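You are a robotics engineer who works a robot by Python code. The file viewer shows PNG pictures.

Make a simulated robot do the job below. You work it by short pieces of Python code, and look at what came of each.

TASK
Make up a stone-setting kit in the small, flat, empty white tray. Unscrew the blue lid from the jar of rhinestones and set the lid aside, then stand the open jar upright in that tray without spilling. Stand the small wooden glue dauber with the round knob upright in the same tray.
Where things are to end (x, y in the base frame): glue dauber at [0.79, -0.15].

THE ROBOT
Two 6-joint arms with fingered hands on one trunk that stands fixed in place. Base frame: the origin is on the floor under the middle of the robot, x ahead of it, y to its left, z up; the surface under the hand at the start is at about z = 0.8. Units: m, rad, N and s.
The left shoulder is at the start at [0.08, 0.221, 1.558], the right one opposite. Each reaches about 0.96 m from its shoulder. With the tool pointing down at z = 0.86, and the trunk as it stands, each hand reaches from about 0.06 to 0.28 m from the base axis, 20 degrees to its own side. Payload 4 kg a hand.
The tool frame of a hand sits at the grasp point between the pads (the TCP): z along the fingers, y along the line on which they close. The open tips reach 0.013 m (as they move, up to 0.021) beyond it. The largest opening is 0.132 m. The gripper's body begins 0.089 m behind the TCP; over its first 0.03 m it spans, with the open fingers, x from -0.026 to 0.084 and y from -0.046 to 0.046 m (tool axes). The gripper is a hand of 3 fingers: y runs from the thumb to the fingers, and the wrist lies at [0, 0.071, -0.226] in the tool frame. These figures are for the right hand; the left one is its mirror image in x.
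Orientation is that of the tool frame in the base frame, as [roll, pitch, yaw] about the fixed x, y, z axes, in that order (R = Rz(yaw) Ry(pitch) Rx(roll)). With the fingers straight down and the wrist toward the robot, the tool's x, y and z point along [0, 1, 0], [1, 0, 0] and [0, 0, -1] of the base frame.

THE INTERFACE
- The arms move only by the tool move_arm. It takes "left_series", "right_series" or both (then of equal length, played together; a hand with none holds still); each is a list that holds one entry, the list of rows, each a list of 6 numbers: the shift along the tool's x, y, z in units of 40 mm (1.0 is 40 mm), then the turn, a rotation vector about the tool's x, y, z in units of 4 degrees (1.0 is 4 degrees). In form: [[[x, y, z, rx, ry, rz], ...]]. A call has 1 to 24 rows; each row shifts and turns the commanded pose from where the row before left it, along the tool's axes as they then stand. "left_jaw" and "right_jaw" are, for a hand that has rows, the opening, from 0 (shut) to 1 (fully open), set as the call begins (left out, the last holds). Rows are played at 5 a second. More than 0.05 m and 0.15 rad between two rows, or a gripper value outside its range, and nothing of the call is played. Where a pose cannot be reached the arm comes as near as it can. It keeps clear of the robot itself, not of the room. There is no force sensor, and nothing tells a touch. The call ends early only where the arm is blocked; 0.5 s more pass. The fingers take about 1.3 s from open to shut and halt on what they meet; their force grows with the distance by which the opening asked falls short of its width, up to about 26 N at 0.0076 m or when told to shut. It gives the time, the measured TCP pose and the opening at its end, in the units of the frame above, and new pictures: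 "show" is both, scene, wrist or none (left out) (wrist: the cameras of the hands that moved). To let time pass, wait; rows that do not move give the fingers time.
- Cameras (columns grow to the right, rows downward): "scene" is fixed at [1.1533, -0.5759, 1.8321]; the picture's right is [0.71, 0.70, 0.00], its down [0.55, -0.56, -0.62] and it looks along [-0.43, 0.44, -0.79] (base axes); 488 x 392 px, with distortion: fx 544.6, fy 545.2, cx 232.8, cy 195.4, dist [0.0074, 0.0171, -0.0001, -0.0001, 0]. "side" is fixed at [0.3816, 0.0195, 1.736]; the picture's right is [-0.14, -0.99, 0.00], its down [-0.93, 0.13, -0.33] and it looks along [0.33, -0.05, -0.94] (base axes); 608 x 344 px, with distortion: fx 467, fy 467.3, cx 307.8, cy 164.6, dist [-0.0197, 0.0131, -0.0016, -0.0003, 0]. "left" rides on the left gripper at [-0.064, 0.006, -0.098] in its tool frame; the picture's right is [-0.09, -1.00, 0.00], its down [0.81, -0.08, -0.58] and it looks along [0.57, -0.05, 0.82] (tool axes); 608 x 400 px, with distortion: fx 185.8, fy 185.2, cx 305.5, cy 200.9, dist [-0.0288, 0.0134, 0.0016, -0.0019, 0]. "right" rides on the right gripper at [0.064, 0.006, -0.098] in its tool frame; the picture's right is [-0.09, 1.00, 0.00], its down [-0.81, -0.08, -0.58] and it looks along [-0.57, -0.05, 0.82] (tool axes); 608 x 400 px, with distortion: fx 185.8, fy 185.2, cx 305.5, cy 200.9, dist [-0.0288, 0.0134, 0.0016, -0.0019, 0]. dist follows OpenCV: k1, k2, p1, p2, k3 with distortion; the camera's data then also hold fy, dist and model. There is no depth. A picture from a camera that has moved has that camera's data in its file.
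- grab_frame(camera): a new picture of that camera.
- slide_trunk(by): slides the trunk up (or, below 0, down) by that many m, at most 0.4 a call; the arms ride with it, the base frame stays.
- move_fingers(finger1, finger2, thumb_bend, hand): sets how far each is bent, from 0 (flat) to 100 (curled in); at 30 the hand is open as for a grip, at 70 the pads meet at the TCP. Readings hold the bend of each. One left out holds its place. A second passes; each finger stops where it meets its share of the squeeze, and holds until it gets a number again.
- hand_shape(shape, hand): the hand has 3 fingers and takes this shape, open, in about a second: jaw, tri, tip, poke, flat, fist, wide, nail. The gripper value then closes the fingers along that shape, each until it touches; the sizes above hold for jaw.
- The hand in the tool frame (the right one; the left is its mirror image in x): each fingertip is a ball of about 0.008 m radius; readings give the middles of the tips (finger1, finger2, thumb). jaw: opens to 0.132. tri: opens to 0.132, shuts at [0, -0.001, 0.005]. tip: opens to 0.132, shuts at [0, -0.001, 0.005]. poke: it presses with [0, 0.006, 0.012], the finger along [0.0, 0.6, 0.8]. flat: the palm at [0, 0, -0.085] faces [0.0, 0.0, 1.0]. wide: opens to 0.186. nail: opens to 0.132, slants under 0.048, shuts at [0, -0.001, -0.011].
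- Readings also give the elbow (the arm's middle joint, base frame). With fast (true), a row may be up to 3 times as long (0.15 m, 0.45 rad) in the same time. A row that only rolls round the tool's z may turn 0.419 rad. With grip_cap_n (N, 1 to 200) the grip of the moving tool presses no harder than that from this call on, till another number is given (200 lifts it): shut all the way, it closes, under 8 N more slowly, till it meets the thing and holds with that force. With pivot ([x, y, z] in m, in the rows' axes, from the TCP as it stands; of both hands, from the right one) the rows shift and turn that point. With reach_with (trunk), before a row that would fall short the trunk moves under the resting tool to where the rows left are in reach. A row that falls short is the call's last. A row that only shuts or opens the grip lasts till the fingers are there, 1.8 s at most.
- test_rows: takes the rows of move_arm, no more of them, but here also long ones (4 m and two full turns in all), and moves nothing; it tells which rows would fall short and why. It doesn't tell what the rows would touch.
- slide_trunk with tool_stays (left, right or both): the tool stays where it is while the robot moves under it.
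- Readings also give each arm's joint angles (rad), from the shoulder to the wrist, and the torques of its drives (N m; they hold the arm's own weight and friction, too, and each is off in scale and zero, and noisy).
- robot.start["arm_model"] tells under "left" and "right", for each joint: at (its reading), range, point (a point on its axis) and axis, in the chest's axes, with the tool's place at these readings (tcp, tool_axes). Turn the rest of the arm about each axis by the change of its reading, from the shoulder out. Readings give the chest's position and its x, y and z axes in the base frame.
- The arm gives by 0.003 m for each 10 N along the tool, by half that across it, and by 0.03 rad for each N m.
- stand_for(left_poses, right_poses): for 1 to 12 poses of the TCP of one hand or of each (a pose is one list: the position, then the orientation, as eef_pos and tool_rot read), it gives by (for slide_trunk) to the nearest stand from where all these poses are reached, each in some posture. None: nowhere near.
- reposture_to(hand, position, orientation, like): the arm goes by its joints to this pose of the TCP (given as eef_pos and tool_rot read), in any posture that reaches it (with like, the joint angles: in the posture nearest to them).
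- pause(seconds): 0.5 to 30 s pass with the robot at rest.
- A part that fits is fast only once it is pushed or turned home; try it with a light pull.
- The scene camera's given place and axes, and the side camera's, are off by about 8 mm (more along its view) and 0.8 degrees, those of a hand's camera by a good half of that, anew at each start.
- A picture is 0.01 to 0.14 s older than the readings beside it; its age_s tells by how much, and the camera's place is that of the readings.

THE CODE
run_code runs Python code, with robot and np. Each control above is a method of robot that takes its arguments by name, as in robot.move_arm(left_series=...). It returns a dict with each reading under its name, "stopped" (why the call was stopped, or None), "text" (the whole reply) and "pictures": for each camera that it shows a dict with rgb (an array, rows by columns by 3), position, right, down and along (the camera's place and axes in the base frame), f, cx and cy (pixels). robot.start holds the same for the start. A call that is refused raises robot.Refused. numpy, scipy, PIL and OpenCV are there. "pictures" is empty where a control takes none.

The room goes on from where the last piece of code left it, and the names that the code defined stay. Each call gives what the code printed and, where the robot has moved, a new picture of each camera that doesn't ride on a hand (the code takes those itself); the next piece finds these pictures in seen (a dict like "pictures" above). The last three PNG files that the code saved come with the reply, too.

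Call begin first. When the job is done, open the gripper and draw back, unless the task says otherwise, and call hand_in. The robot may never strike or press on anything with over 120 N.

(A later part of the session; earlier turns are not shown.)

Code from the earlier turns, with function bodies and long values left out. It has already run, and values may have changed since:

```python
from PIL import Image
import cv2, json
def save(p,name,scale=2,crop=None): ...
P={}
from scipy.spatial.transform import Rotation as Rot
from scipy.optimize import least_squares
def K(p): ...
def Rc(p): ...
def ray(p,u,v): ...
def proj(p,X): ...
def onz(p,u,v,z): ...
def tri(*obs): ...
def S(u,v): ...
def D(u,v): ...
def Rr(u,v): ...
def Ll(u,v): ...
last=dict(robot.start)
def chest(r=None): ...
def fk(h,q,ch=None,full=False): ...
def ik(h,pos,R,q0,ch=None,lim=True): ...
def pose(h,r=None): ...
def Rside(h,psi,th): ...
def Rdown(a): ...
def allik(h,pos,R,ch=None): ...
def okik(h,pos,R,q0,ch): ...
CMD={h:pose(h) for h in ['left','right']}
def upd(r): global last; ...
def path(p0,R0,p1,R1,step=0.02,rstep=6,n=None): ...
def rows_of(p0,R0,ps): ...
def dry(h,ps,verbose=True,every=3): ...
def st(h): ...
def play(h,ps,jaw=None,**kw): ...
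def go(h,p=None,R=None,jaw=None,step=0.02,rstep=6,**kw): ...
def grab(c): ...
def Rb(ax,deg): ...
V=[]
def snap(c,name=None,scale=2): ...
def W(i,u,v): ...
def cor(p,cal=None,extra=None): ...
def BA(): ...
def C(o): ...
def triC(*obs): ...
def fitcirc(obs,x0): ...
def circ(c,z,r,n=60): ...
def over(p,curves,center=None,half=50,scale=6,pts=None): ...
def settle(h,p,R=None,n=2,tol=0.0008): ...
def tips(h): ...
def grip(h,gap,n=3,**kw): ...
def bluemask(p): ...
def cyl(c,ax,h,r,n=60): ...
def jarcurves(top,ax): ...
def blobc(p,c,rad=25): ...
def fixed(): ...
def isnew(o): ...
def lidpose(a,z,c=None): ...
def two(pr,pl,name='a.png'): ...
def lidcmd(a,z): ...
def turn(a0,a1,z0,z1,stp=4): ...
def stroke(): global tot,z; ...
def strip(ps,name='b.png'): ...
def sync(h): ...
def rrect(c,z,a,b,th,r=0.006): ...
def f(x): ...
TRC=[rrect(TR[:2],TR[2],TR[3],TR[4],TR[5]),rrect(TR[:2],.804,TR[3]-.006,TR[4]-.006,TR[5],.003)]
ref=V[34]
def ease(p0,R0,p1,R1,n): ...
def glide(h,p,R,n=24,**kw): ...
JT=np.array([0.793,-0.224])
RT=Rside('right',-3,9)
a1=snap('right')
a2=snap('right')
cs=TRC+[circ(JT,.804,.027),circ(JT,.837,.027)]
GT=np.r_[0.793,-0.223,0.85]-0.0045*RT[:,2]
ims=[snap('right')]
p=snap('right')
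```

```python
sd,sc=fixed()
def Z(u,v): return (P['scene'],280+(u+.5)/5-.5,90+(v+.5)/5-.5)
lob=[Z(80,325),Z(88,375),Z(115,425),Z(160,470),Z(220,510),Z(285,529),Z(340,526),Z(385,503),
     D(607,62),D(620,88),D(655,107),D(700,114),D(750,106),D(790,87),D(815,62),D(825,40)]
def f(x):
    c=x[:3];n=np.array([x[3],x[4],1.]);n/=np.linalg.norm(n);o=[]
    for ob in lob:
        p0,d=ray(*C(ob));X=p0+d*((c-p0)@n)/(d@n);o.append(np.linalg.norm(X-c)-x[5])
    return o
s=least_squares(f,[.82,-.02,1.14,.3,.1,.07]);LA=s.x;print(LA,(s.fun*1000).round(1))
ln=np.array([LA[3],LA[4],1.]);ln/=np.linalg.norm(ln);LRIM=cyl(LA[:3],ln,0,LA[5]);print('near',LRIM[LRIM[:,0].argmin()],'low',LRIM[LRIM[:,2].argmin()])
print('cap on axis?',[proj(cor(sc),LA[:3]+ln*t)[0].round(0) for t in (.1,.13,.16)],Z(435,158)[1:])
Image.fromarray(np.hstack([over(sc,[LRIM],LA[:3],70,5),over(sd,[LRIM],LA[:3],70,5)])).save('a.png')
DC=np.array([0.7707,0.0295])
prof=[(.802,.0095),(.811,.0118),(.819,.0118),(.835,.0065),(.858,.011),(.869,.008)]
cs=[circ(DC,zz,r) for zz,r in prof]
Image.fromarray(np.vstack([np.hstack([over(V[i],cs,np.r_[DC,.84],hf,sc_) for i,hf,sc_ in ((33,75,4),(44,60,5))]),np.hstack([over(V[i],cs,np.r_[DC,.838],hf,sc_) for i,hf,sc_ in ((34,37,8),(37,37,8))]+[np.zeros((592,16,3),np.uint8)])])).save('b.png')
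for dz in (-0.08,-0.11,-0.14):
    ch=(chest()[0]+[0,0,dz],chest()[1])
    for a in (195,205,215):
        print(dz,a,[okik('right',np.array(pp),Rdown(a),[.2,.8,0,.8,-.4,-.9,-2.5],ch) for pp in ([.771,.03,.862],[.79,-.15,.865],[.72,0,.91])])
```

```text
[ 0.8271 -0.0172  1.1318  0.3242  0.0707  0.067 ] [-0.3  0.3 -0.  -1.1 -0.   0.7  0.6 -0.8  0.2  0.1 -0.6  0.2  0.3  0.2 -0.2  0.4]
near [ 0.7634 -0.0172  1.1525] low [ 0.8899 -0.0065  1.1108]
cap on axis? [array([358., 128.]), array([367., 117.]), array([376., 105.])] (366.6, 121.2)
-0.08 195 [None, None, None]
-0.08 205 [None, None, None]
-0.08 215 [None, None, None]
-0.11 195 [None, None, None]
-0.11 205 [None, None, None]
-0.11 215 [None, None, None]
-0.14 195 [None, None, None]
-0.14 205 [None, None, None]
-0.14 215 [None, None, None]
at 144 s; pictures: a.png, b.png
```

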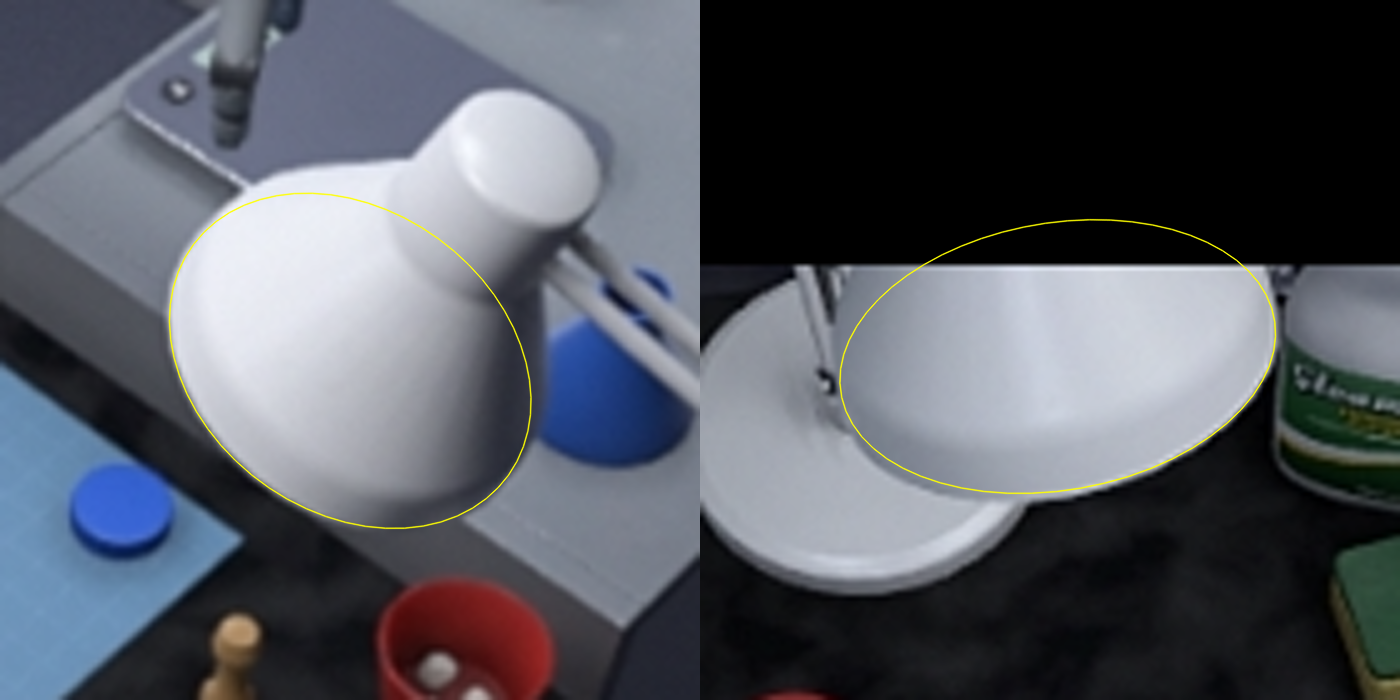

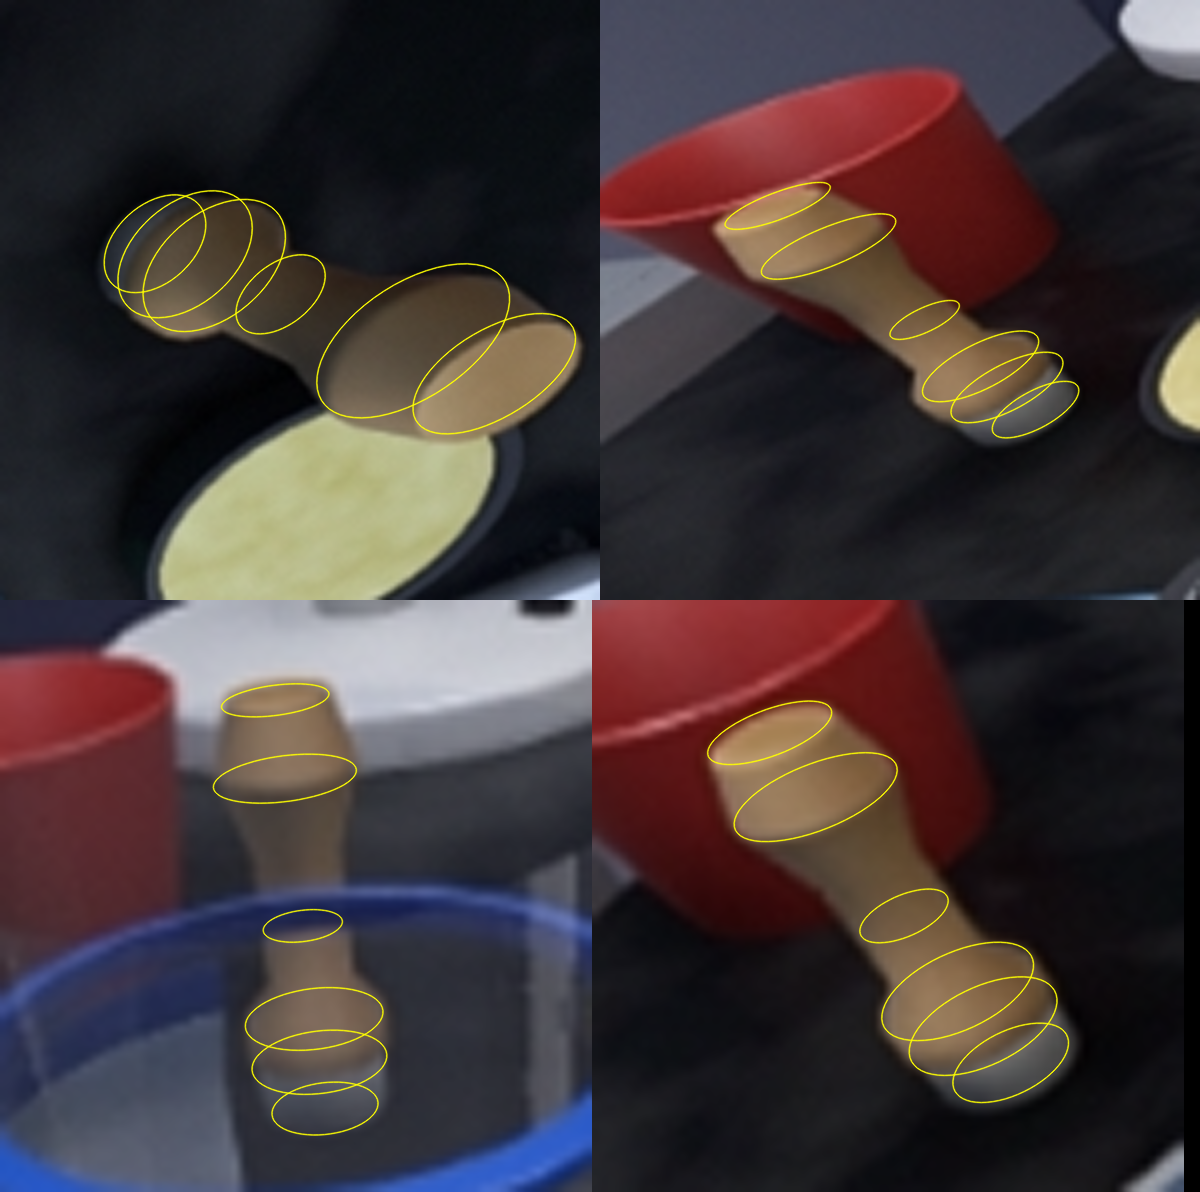

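```python
SH=np.vstack([cyl(LA[:3],ln,hh,rr,40) for hh,rr in((0,.068),(0,.04),(0,.015),(.02,.066),(.05,.052),(.08,.036),(.11,.028),(.14,.028))])
def lampclear(h,q,ch=None):
    p,R,pts,axs=fk(h,q,ch,True);w=pts[5];ax=axs[5]/np.linalg.norm(axs[5])
    d=SH-w;al=np.abs(d@ax);rad=np.linalg.norm(d-np.outer(d@ax,ax),axis=1)
    c1=np.hypot(np.maximum(al-.05,0),np.maximum(rad-.045,0)).min()
    seg=np.linspace(w,p-0.11*R[:,2],8);c2=np.linalg.norm(SH[:,None]-seg[None],axis=2).min()-.048
    seg=np.linspace(w,pts[3],12);c3=np.linalg.norm(SH[:,None]-seg[None],axis=2).min()-.05
    return round(min(c1,c2,c3),3)
for dz in (-0.04,-0.08,-0.12):
    ch=(chest()[0]+[0,0,dz],chest()[1])
    for a in (185,200,215,230):
        out=[]
        for pp in ([.771,.03,.862],[.771,.03,.885],[.79,-.15,.865],[.79,-.15,.89]):
            q=okik('right',np.array(pp),Rdown(a),[-.3,.8,0,.8,.3,-.9,2.5],ch)
            out.append(None if q is None else (q.tolist(),float(lampclear('right',q,ch))))
        print(dz,a,out)
```

```text
-0.04 185 [None, None, None, None]
-0.04 200 [None, None, ([-0.07, 0.85, 0.0, 0.72, 0.23, -0.9, 2.79], 0.067), ([-0.07, 0.84, 0.0, 0.81, 0.21, -0.98, 2.81], 0.06)]
-0.04 215 [([-0.32, 1.03, 0.0, 0.35, 0.28, -0.72, 2.7], 0.032), ([-0.32, 0.97, 0.0, 0.54, 0.25, -0.85, 2.75], 0.015), ([-0.05, 0.89, 0.0, 0.64, 0.43, -0.96, 2.43], 0.075), ([-0.05, 0.88, 0.0, 0.74, 0.41, -1.04, 2.47], 0.065)]
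-0.04 230 [None, ([-0.3, 1.05, 0.0, 0.38, 0.47, -0.87, 2.36], 0.007), ([-0.03, 0.99, 0.0, 0.45, 0.6, -1.02, 2.08], 0.081), ([-0.03, 0.95, 0.0, 0.6, 0.57, -1.11, 2.15], 0.072)]
-0.08 185 [None, None, None, None]
-0.08 200 [None, None, ([-0.07, 0.84, 0.0, 0.86, 0.21, -1.02, 2.82], 0.067), ([-0.07, 0.84, 0.0, 0.92, 0.2, -1.09, 2.84], 0.061)]
-0.08 215 [([-0.32, 0.95, 0.0, 0.62, 0.23, -0.91, 2.77], 0.035), ([-0.32, 0.94, 0.0, 0.71, 0.22, -0.99, 2.79], 0.017), ([-0.05, 0.87, 0.0, 0.79, 0.4, -1.08, 2.49], 0.075), ([-0.05, 0.87, 0.0, 0.86, 0.39, -1.15, 2.52], 0.067)]
-0.08 230 [([-0.3, 1.01, 0.0, 0.51, 0.44, -0.96, 2.41], 0.024), ([-0.3, 0.99, 0.0, 0.62, 0.42, -1.04, 2.46], 0.007), ([-0.03, 0.94, 0.0, 0.67, 0.55, -1.16, 2.19], 0.079), ([-0.03, 0.93, 0.0, 0.75, 0.54, -1.22, 2.23], 0.072)]
-0.12 185 [None, None, None, None]
-0.12 200 [None, None, ([-0.07, 0.85, 0.0, 0.95, 0.19, -1.13, 2.84], 0.068), ([-0.07, 0.86, 0.0, 1.0, 0.19, -1.19, 2.86], 0.061)]
-0.12 215 [([-0.32, 0.94, 0.0, 0.76, 0.22, -1.04, 2.81], 0.034), ([-0.32, 0.95, 0.0, 0.81, 0.21, -1.1, 2.82], 0.016), ([-0.05, 0.88, 0.0, 0.89, 0.38, -1.18, 2.54], 0.074), ([-0.05, 0.89, 0.0, 0.94, 0.37, -1.24, 2.56], 0.066)]
-0.12 230 [([-0.3, 0.99, 0.0, 0.68, 0.41, -1.09, 2.48], 0.022), ([-0.3, 0.99, 0.0, 0.74, 0.4, -1.15, 2.51], 0.005), ([-0.03, 0.93, 0.0, 0.79, 0.53, -1.26, 2.25], 0.08), ([-0.03, 0.94, 0.0, 0.85, 0.52, -1.32, 2.28], 0.071)]
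at 144 s; pictures: none, as the robot has not moved
```

```python
sync('right');sync('left')
RD=Rdown(213)
ps1=path(*CMD['right'],np.array([0.66,-0.14,0.92]),Rside('right',-10,20))
ps2=path(*ps1[-1],np.array([0.66,-0.07,0.92]),RD)
print(dry('right',ps1+ps2))
ch=(chest()[0]+[0,0,-0.09],chest()[1])
print(okik('left',np.array([0.62,0.24,0.94]),Rdown(130),last['left_joint angles'],ch),okik('right',np.array([0.66,-0.07,0.92]),RD,[-.3,.8,0,.8,.3,-.9,2.5],ch))
print(robot.test_rows(right_series=[rows_of(*CMD['right'],ps1+ps2)])['text'])
```

```text
0 [ 0.09  0.03  0.    1.41  1.5  -0.71  0.09] 0.0 wrist [ 0.457 -0.254  0.932] elbow [ 0.12 -0.23  1.02]
3 [-0.08 -0.04  0.    1.62  1.08 -0.55  0.64] 0.0 wrist [ 0.443 -0.193  0.981] elbow [ 0.1  -0.22  1.01]
6 [-0.19 -0.01  0.    1.72  0.56 -0.58  1.38] 0.0 wrist [ 0.45  -0.15   1.027] elbow [ 0.11 -0.21  1.01]
9 [-0.24  0.09  0.    1.74  0.27 -0.76  1.93] 0.0 wrist [ 0.477 -0.124  1.069] elbow [ 0.15 -0.2   1.02]
12 [-0.25  0.21  0.    1.69  0.18 -0.96  2.28] 0.0 wrist [ 0.513 -0.108  1.105] elbow [ 0.19 -0.19  1.03]
15 [-0.24  0.33  0.    1.59  0.19 -1.13  2.55] 0.0 wrist [ 0.556 -0.103  1.131] elbow [ 0.23 -0.18  1.05]
18 [-0.21  0.46  0.    1.45  0.24 -1.25  2.78] 0.0 wrist [ 0.601 -0.108  1.146] elbow [ 0.27 -0.18  1.07]
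(np.float64(8.114380681294753e-06), np.float64(0.26936771135887194))
[ 0.15  0.49  0.    1.74  0.59 -1.78  2.38] [-0.21  0.54  0.    1.59  0.23 -1.47  2.83]
every row is in reach
right fingertips at the last pose, as now bent (base frame): [[0.623, -0.109, 0.913], [0.611, -0.088, 0.913], [0.704, -0.042, 0.914]]
at 144 s; pictures: scene, side
```

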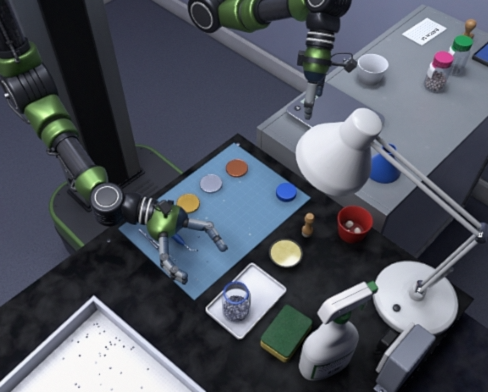

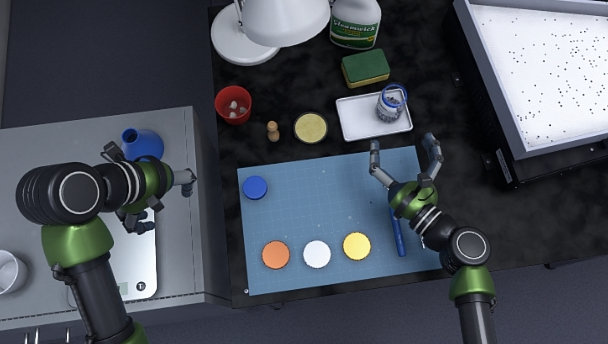

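```python
play('right',ps1+ps2,jaw=0.05/0.132);sync('right')
go('left',[0.60,0.25,0.95],Rdown(125));sync('left')
r=upd(robot.slide_trunk(by=-0.09,tool_stays='both'));st('left');st('right');sync('left');sync('right')
print(last['right_fingertips'])
p=snap('right','a.png',2)
```

```text
right pos [ 0.6593 -0.0698  0.9192] err mm [-0.7  0.2 -0.8] rot err deg [ 0.05 -0.08  0.11] gap 0.0497 q [-0.21  0.44  0.    1.47  0.25 -1.25  2.78] chest z 1.3885
left pos [0.599  0.251  0.9489] err mm [-1.   1.  -1.1] rot err deg [ 0.02  0.23 -0.02] gap 0.0624 q [ 0.18  0.35  0.    1.71  0.63 -1.7   2.2 ] chest z 1.3885
left pos [0.5991 0.2503 0.9495] err mm [ 0.1 -0.7  0.6] rot err deg [0. 0. 0.] gap 0.0624 q [ 0.18  0.47  0.    1.83  0.66 -1.88  2.34] chest z 1.2978
right pos [ 0.6597 -0.0699  0.9194] err mm [ 0.4 -0.1  0.2] rot err deg [0. 0. 0.] gap 0.0497 q [-0.21  0.52  0.    1.62  0.23 -1.48  2.83] chest z 1.2978
[[0.0115, 0.0324, 0.0049], [-0.0114, 0.0332, 0.0049], [-0.0003, -0.0343, 0.0032]]
view 45 right [ 0.6912 -0.1268  1.0175]
at 152 s; pictures: scene, side, a.png
```

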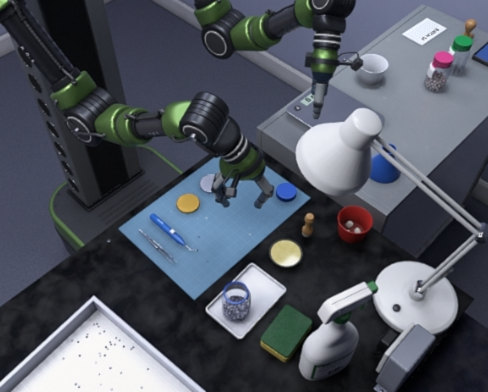

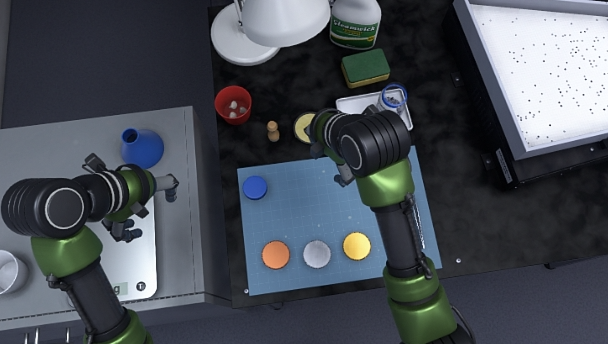

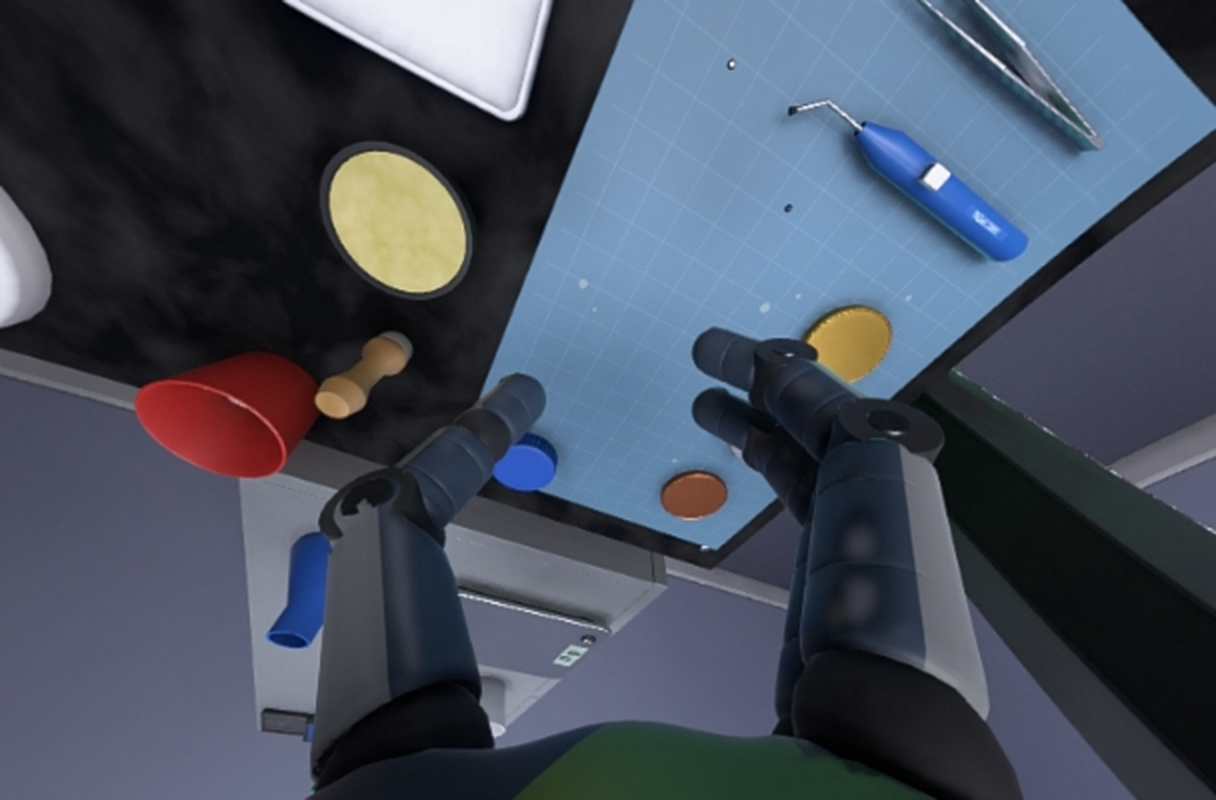

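```python
def clear_along(h,ps):
    q=np.array(last[h+'_joint angles']);m=1
    for p,R in ps:
        q,e=ik(h,p,R,q);assert e<0.003,(p,e);m=min(m,lampclear(h,q))
    return m,q.round(2)
DC=np.array([0.7703,0.029])
A1=np.array([0.69,0.065,0.89]);A2=np.r_[DC+0.045*np.array([np.cos(2.3),np.sin(2.3)]),0.872]
ps=path(*CMD['right'],A1,RD)+path(A1,RD,A2,RD,step=0.01)
print(clear_along('right',ps),clear_along('right',ps+path(A2,RD,np.r_[DC,.872],RD,step=.01)))
glide('right',A1,RD,14);glide('right',A2,RD,10)
p=snap('right')
prof=[(.802,.0105),(.819,.0118),(.8595,.0105),(.869,.008)]
cs=[circ(DC,zz,r) for zz,r in prof]
Image.fromarray(over(p,cs+[[t] for t in tips('right')],None,scale=2.5)).save('a.png')
```

```text
(np.float64(0.043), array([-0.39,  0.85,  0.  ,  0.88,  0.14, -1.05,  2.92])) (np.float64(0.025), array([-0.32,  0.93,  0.  ,  0.73,  0.2 , -0.99,  2.84]))
right pos [0.6907 0.0651 0.8879] err mm [ 0.7  0.1 -2.1] rot err deg [ 0.02  0.19 -0.12] gap 0.0497 q [-0.42  0.69  0.    1.24  0.1  -1.24  2.99] chest z 1.2979
right pos [0.7416 0.0619 0.8731] err mm [ 1.3 -0.7  1.1] rot err deg [ 0.02  0.19 -0.12] gap 0.0497 q [-0.39  0.83  0.    0.92  0.14 -1.07  2.93] chest z 1.2979
view 46 right [0.7708 0.0055 0.9712]
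at 159 s; pictures: scene, side, a.png
```

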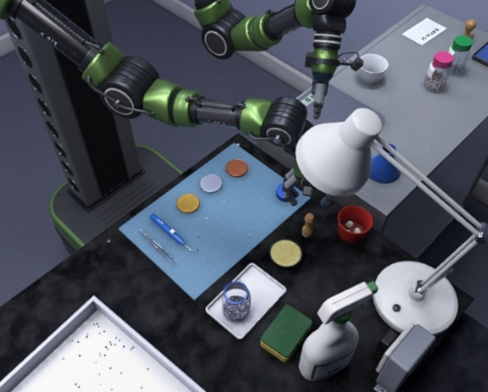

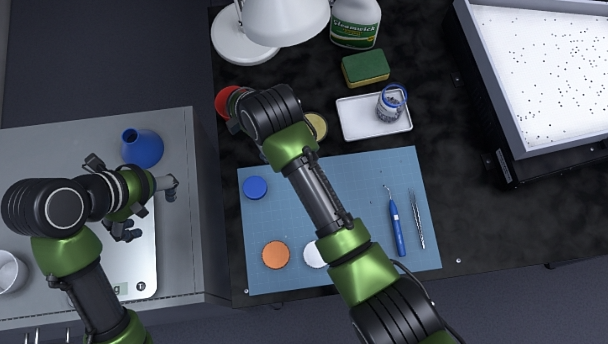

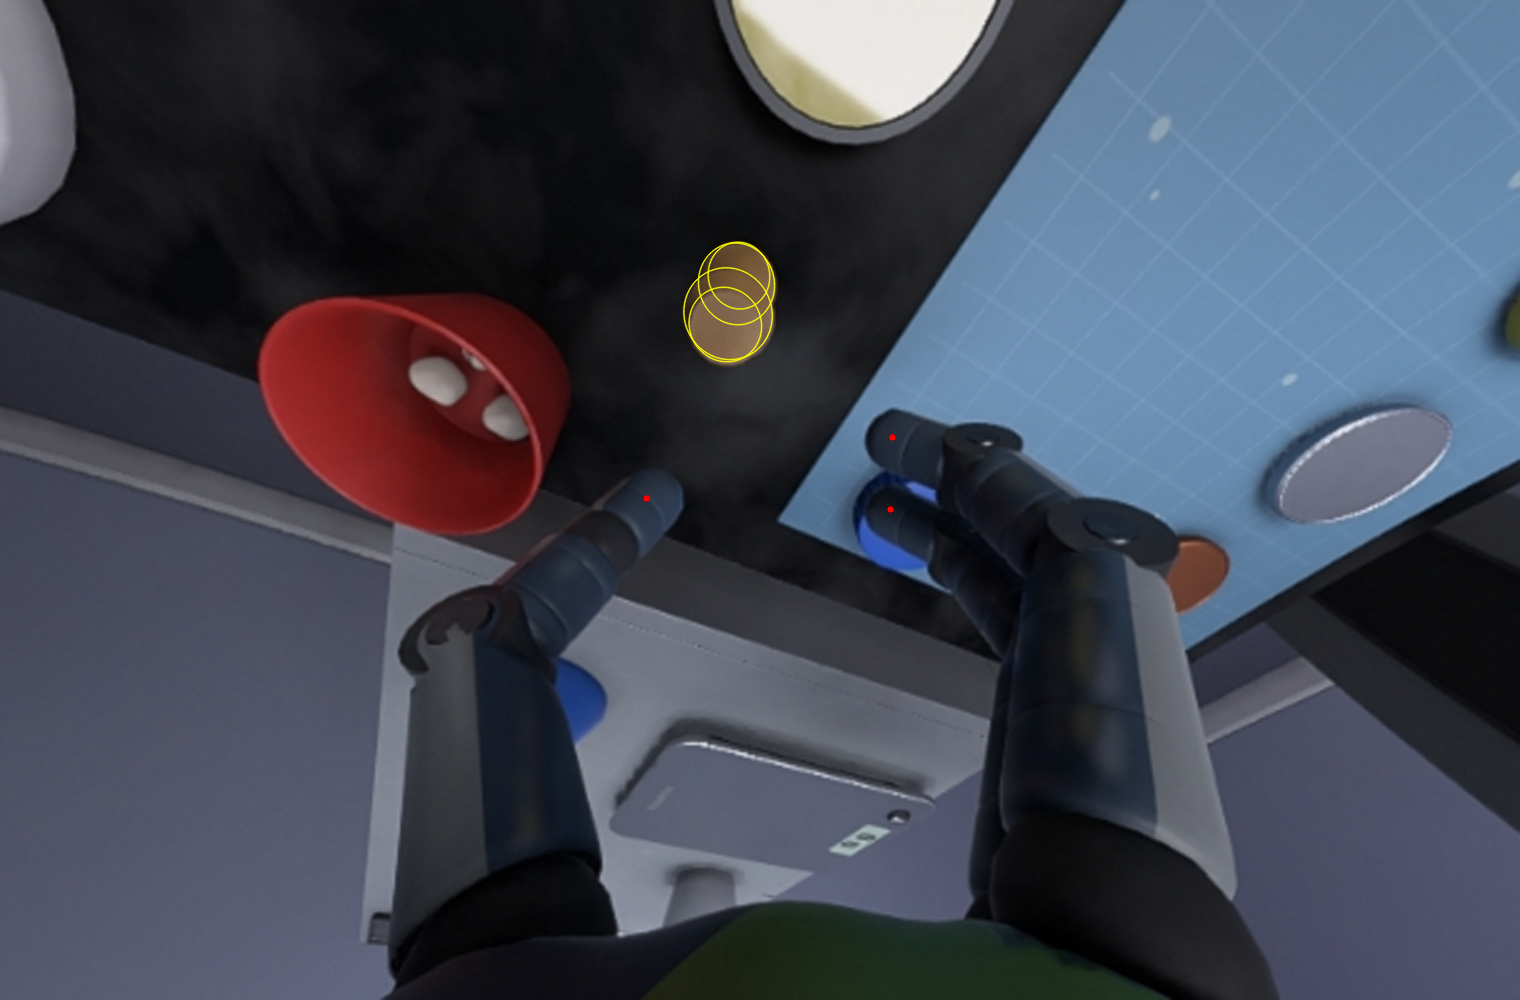

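```python
DC=np.array([0.7698,0.0293])
GD=np.r_[DC,0.8618]-0.002*RD[:,1]
glide('right',GD+[0,0,0.006],RD,10)
glide('right',GD,RD,4)
for i in range(2):
    if np.linalg.norm(pose('right')[0]-GD)>0.0009: glide('right',GD,RD,2)
grip('right',0.034,n=3)
print(GD,tips('right'),lampclear('right',last['right_joint angles']))
p=snap('right')
cs=[circ(DC,zz,r) for zz,r in prof]
Image.fromarray(over(p,cs+[[t] for t in tips('right')],np.r_[DC,.85],75,7)).save('a.png')
save(grab('scene'),'b.png',8,(260,160,380,270))
```

```text
right pos [0.7715 0.0319 0.8682] err mm [0.  1.5 0.4] rot err deg [-0.02 -0.39 -0.01] gap 0.0497 q [-0.33  0.9   0.    0.78  0.18 -1.    2.84] chest z 1.2979
right pos [0.7721 0.0304 0.8616] err mm [ 0.6  0.  -0.2] rot err deg [-0.11  0.38  0.11] gap 0.0497 q [-0.32  0.91  0.    0.74  0.19 -0.99  2.84] chest z 1.2975
right pos [0.772  0.0303 0.8612] err mm [-0.1 -0.1 -0.4] rot err deg [0. 0. 0.] gap 0.0344 q [-0.32  0.91  0.    0.74  0.19 -0.99  2.84] chest z 1.2975
  tips [[0.0128, 0.025, 0.0055], [-0.0129, 0.0244, 0.0049], [0.0003, -0.0259, 0.0041]] [60.0, 60.0, 59.0]
[0.7715 0.0304 0.8618] [[0.758  0.0059 0.8558]
 [0.7445 0.0278 0.8565]
 [0.7938 0.0442 0.8569]] 0.033
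view 47 right [ 0.8017 -0.0267  0.9599]
at 163 s; pictures: scene, side, a.png, b.png
```

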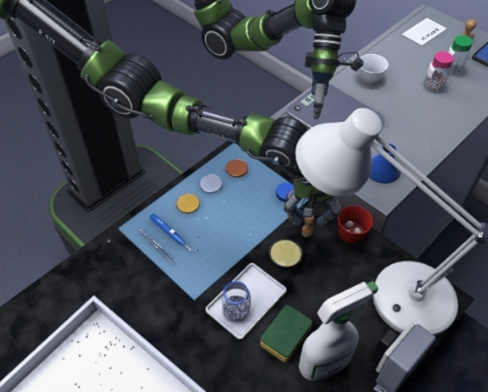

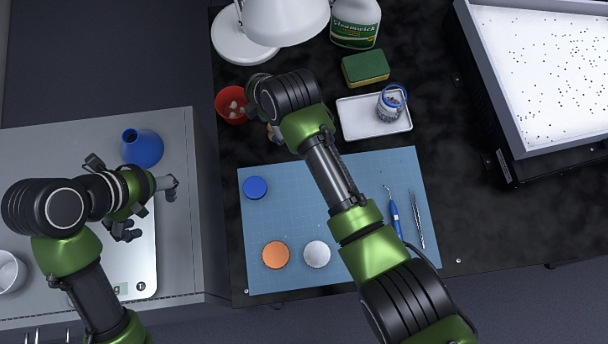

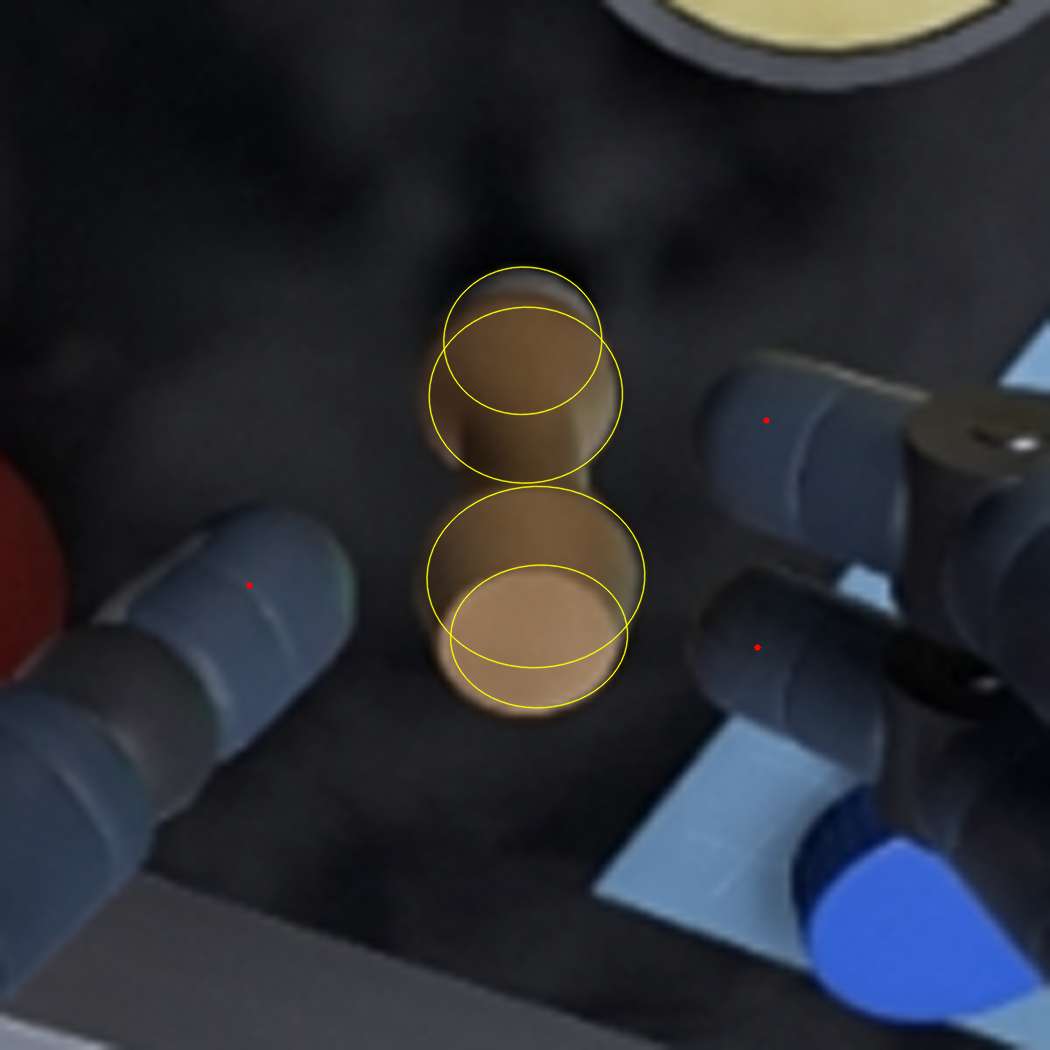

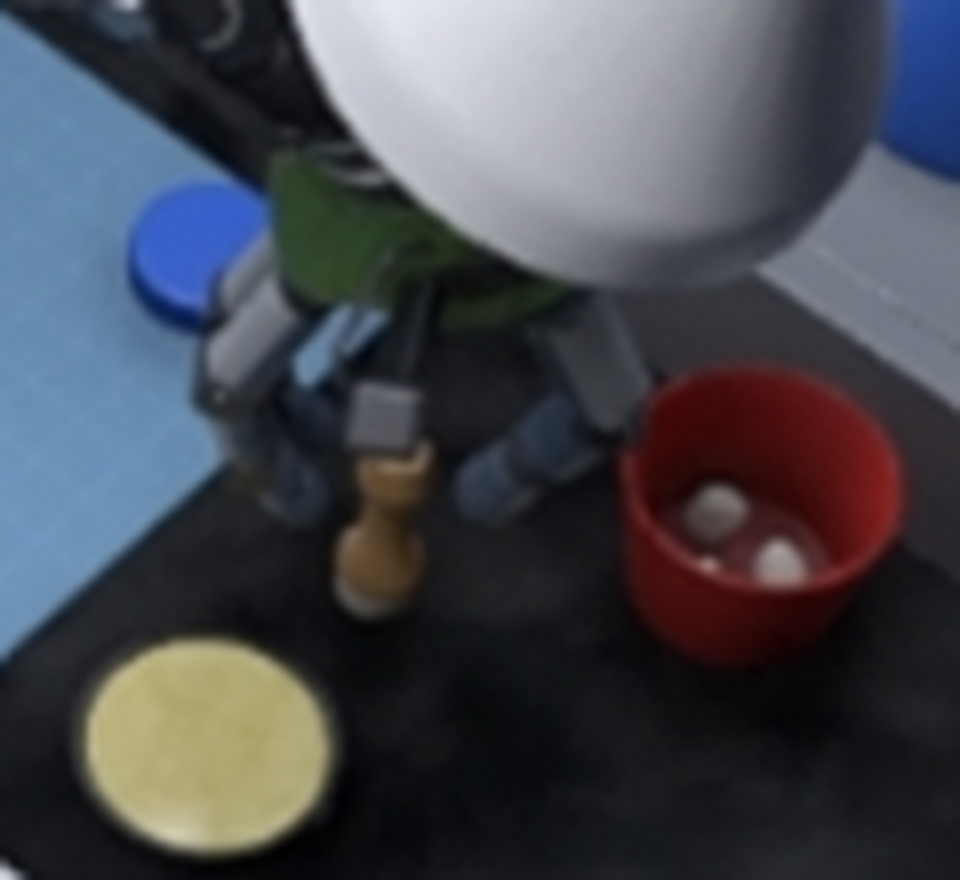

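```python
before=p
grip('right',0.0,n=5,grip_cap_n=6)
upd(robot.pause(seconds=1));print(last['right_fingertips'],last['right_finger_gap'])
p=snap('right')
def dcrop(p,sc=5): return cv2.resize(p['rgb'][130:240,255:360],None,fx=sc,fy=sc,interpolation=cv2.INTER_CUBIC)
Image.fromarray(np.hstack([dcrop(before,7),dcrop(p,7)])).save('a.png')
save(grab('scene'),'b.png',8,(260,160,380,270))
```

```text
right pos [0.772  0.0303 0.8612] err mm [-0.1 -0.1 -0.4] rot err deg [0. 0. 0.] gap 0.012 q [-0.32  0.91  0.    0.74  0.19 -0.98  2.84] chest z 1.2975
  tips [[0.0118, 0.0137, 0.0052], [-0.0123, 0.0144, 0.0051], [-0.0005, -0.0152, 0.004]] [67.0, 67.0, 66.0]
[[0.0118, 0.0137, 0.0052], [-0.0123, 0.0144, 0.0051], [-0.0005, -0.0152, 0.004]] 0.012
view 48 right [ 0.8017 -0.0267  0.9598]
at 166 s; pictures: scene, side, a.png, b.png
```

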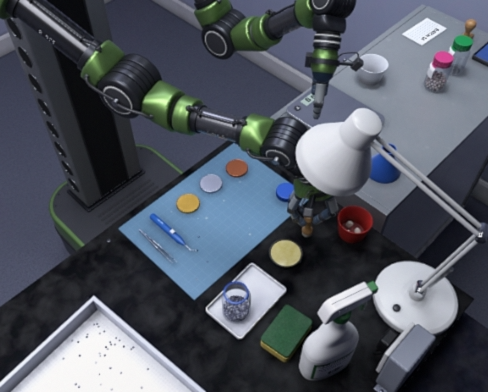

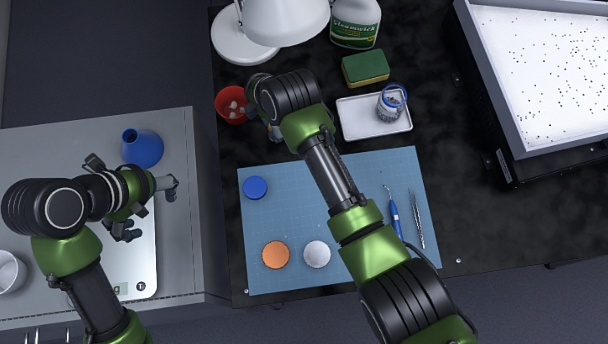

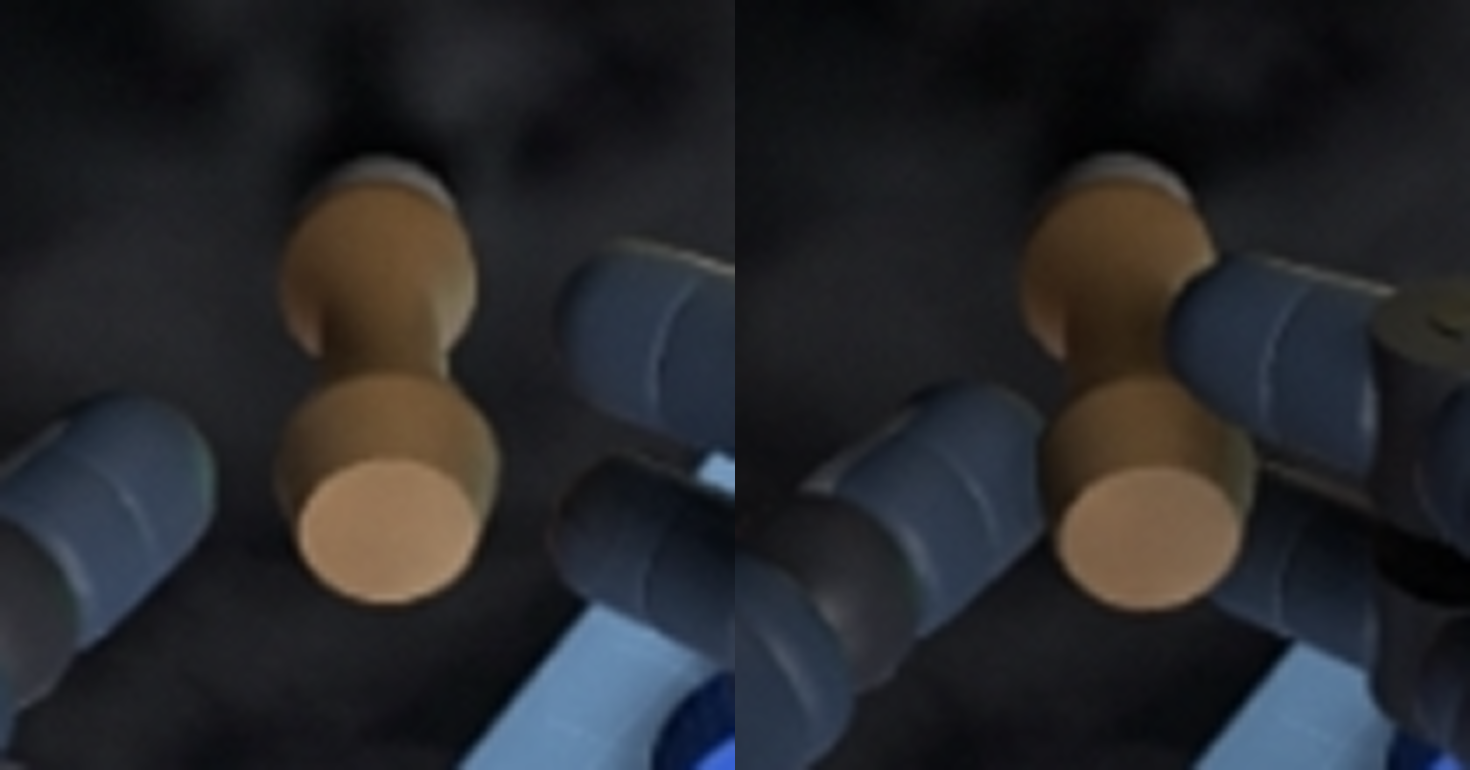

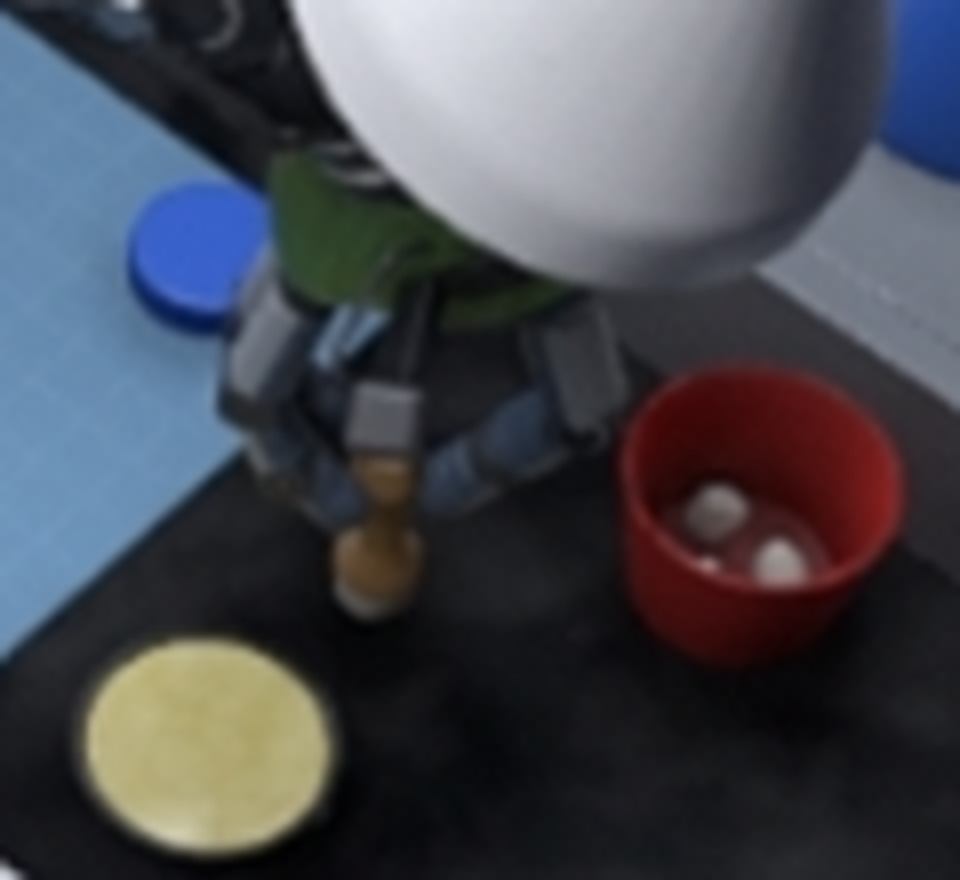

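```python
sync('right');PZ=CMD['right'][0].copy()
held=p
glide('right',PZ+[0,0,0.010],RD,5);b1=snap('right');print(last['right_fingertips'],lampclear('right',last['right_joint angles']))
ps=path(*CMD['right'],np.array([0.71,0.02,0.885]),RD,step=.01)+path(np.array([0.71,0.02,0.885]),RD,np.array([0.715,-0.13,0.895]),RD)+path(np.array([0.715,-0.13,0.895]),RD,np.array([0.79,-0.15,0.89]),RD)
print(clear_along('right',ps))
glide('right',[0.71,0.02,0.885],RD,12);b2=snap('right');print(last['right_fingertips'])
Image.fromarray(np.hstack([dcrop(q,5) for q in (held,b1,b2)])).save('a.png')
save(grab('scene'),'b.png',8,(240,140,360,260))
```

```text
right pos [0.7705 0.0291 0.8709] err mm [-1.5 -1.2 -0.3] rot err deg [0.03 0.06 0.22] gap 0.012 q [-0.32  0.9   0.    0.78  0.19 -1.01  2.84] chest z 1.2975
view 49 right [ 0.8009 -0.0271  0.9706]
[[0.0118, 0.0137, 0.0052], [-0.0123, 0.0144, 0.0051], [-0.0005, -0.0152, 0.004]] 0.027
(np.float64(0.03), array([-0.05,  0.86,  0.  ,  0.92,  0.36, -1.18,  2.58]))
right pos [0.7105 0.0199 0.8846] err mm [ 0.5 -0.1 -0.4] rot err deg [-0.27 -0.22  0.16] gap 0.012 q [-0.34  0.69  0.    1.23  0.15 -1.23  2.91] chest z 1.2975
view 50 right [ 0.7393 -0.0365  0.9847]
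[[0.0118, 0.0137, 0.0052], [-0.0123, 0.0144, 0.0051], [-0.0005, -0.0152, 0.004]]
at 170 s; pictures: scene, side, a.png, b.png
```

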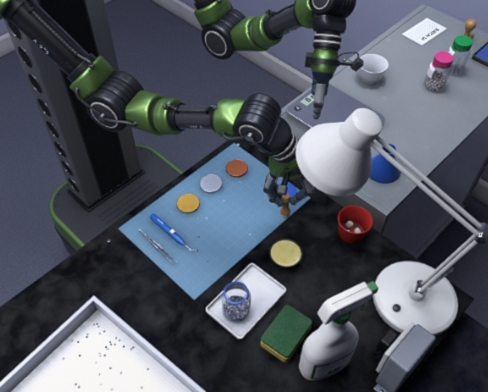

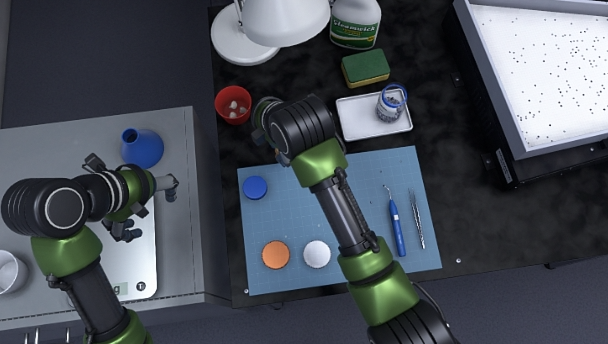

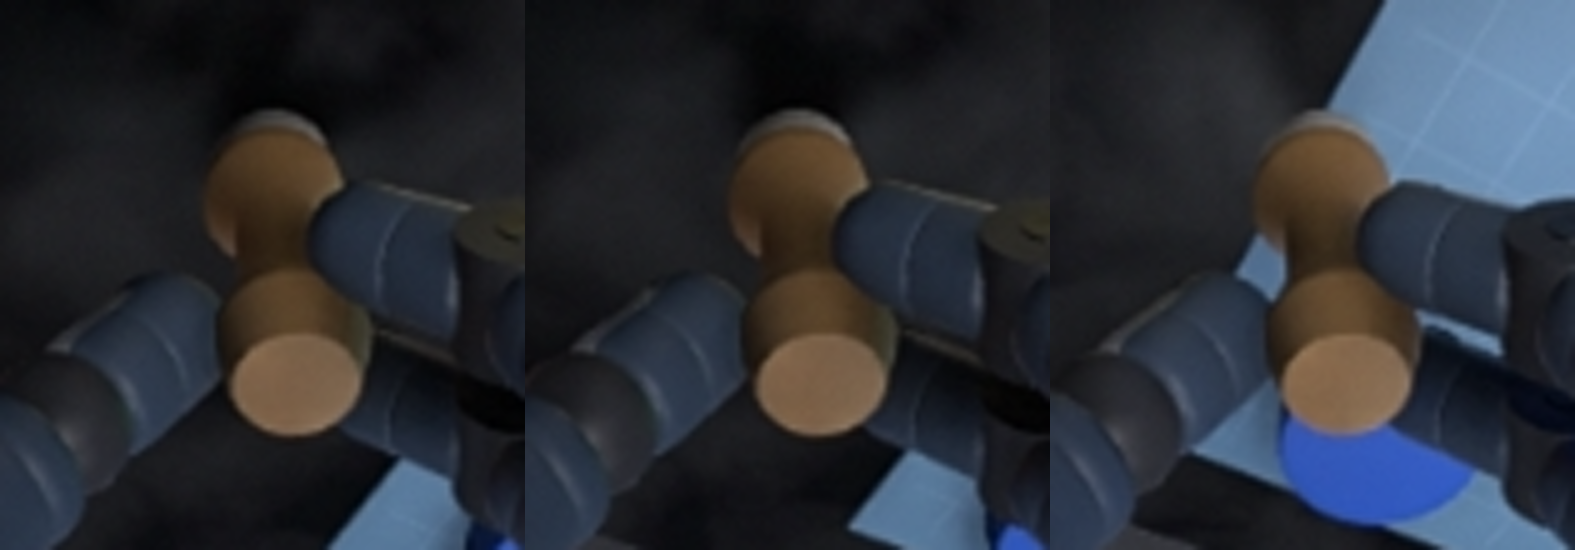

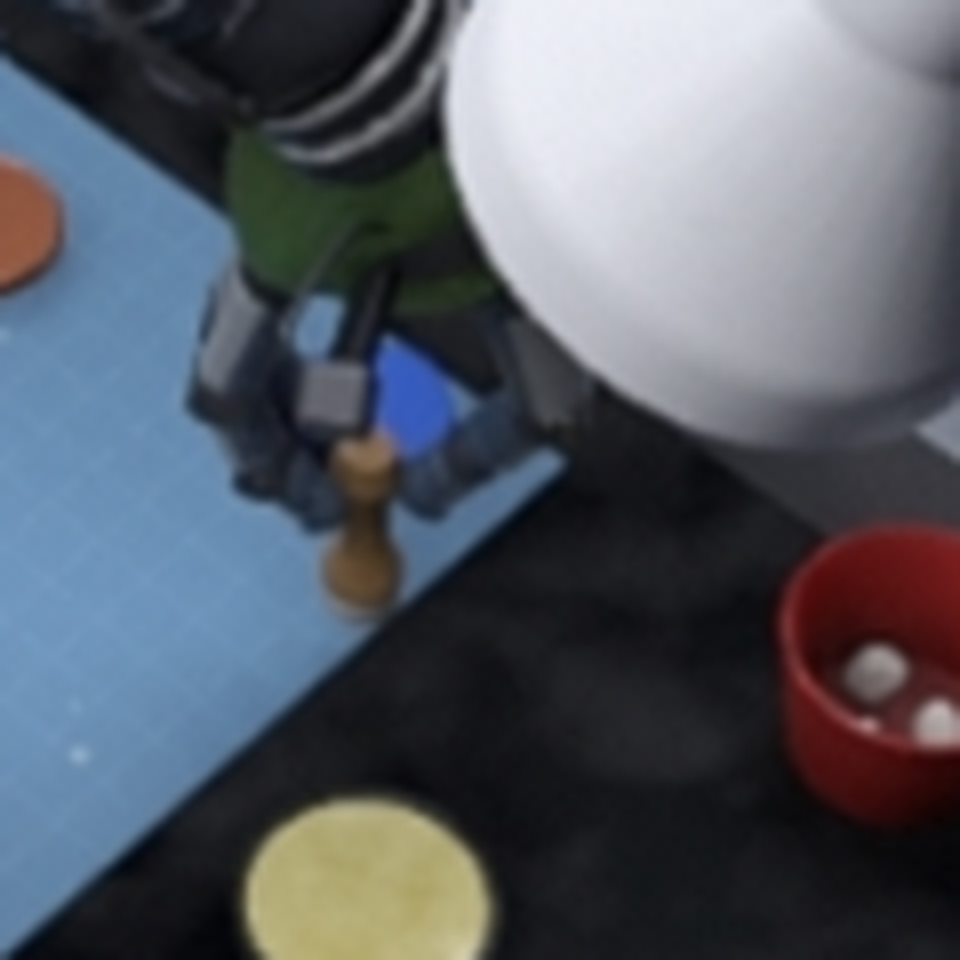

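```python
RP=Rdown(200)
TP=np.r_[0.79,-0.15,0.89]-0.002*RP[:,1]
B1=np.array([0.72,-0.11,0.895])
print(clear_along('right',path(*CMD['right'],B1,Rdown(208))+path(B1,Rdown(208),TP,RP)+path(TP,RP,TP-[0,0,.027],RP)+path(TP,RP,TP+[0,0,.03],RP)))
glide('right',B1,Rdown(208),14)
glide('right',TP,RP,14)
p=snap('right');print(last['right_fingertips'],lampclear('right',last['right_joint angles']))
Image.fromarray(over(p,TRC+[circ([.79,-.15],.805,.0105)],None,scale=2.5)).save('a.png')
save(grab('scene'),'b.png',8,(180,210,320,350))
```

```text
(np.float64(0.053), array([-0.07,  0.86,  0.  ,  1.  ,  0.19, -1.19,  2.86]))
right pos [ 0.7185 -0.111   0.8943] err mm [-1.5 -1.  -0.7] rot err deg [ 0.19  0.14 -0.28] gap 0.012 q [-0.13  0.62  0.    1.37  0.23 -1.33  2.82] chest z 1.2992
right pos [ 0.7918 -0.1488  0.8908] err mm [-0.1  0.5  0.8] rot err deg [ 0.08 -0.07 -0.19] gap 0.012 q [-0.07  0.83  0.    0.99  0.19 -1.14  2.85] chest z 1.2992
view 51 right [ 0.8085 -0.2116  0.9894]
[[0.0118, 0.0137, 0.0052], [-0.0123, 0.0144, 0.0051], [-0.0005, -0.0152, 0.004]] 0.059
at 177 s; pictures: scene, side, a.png, b.png
```

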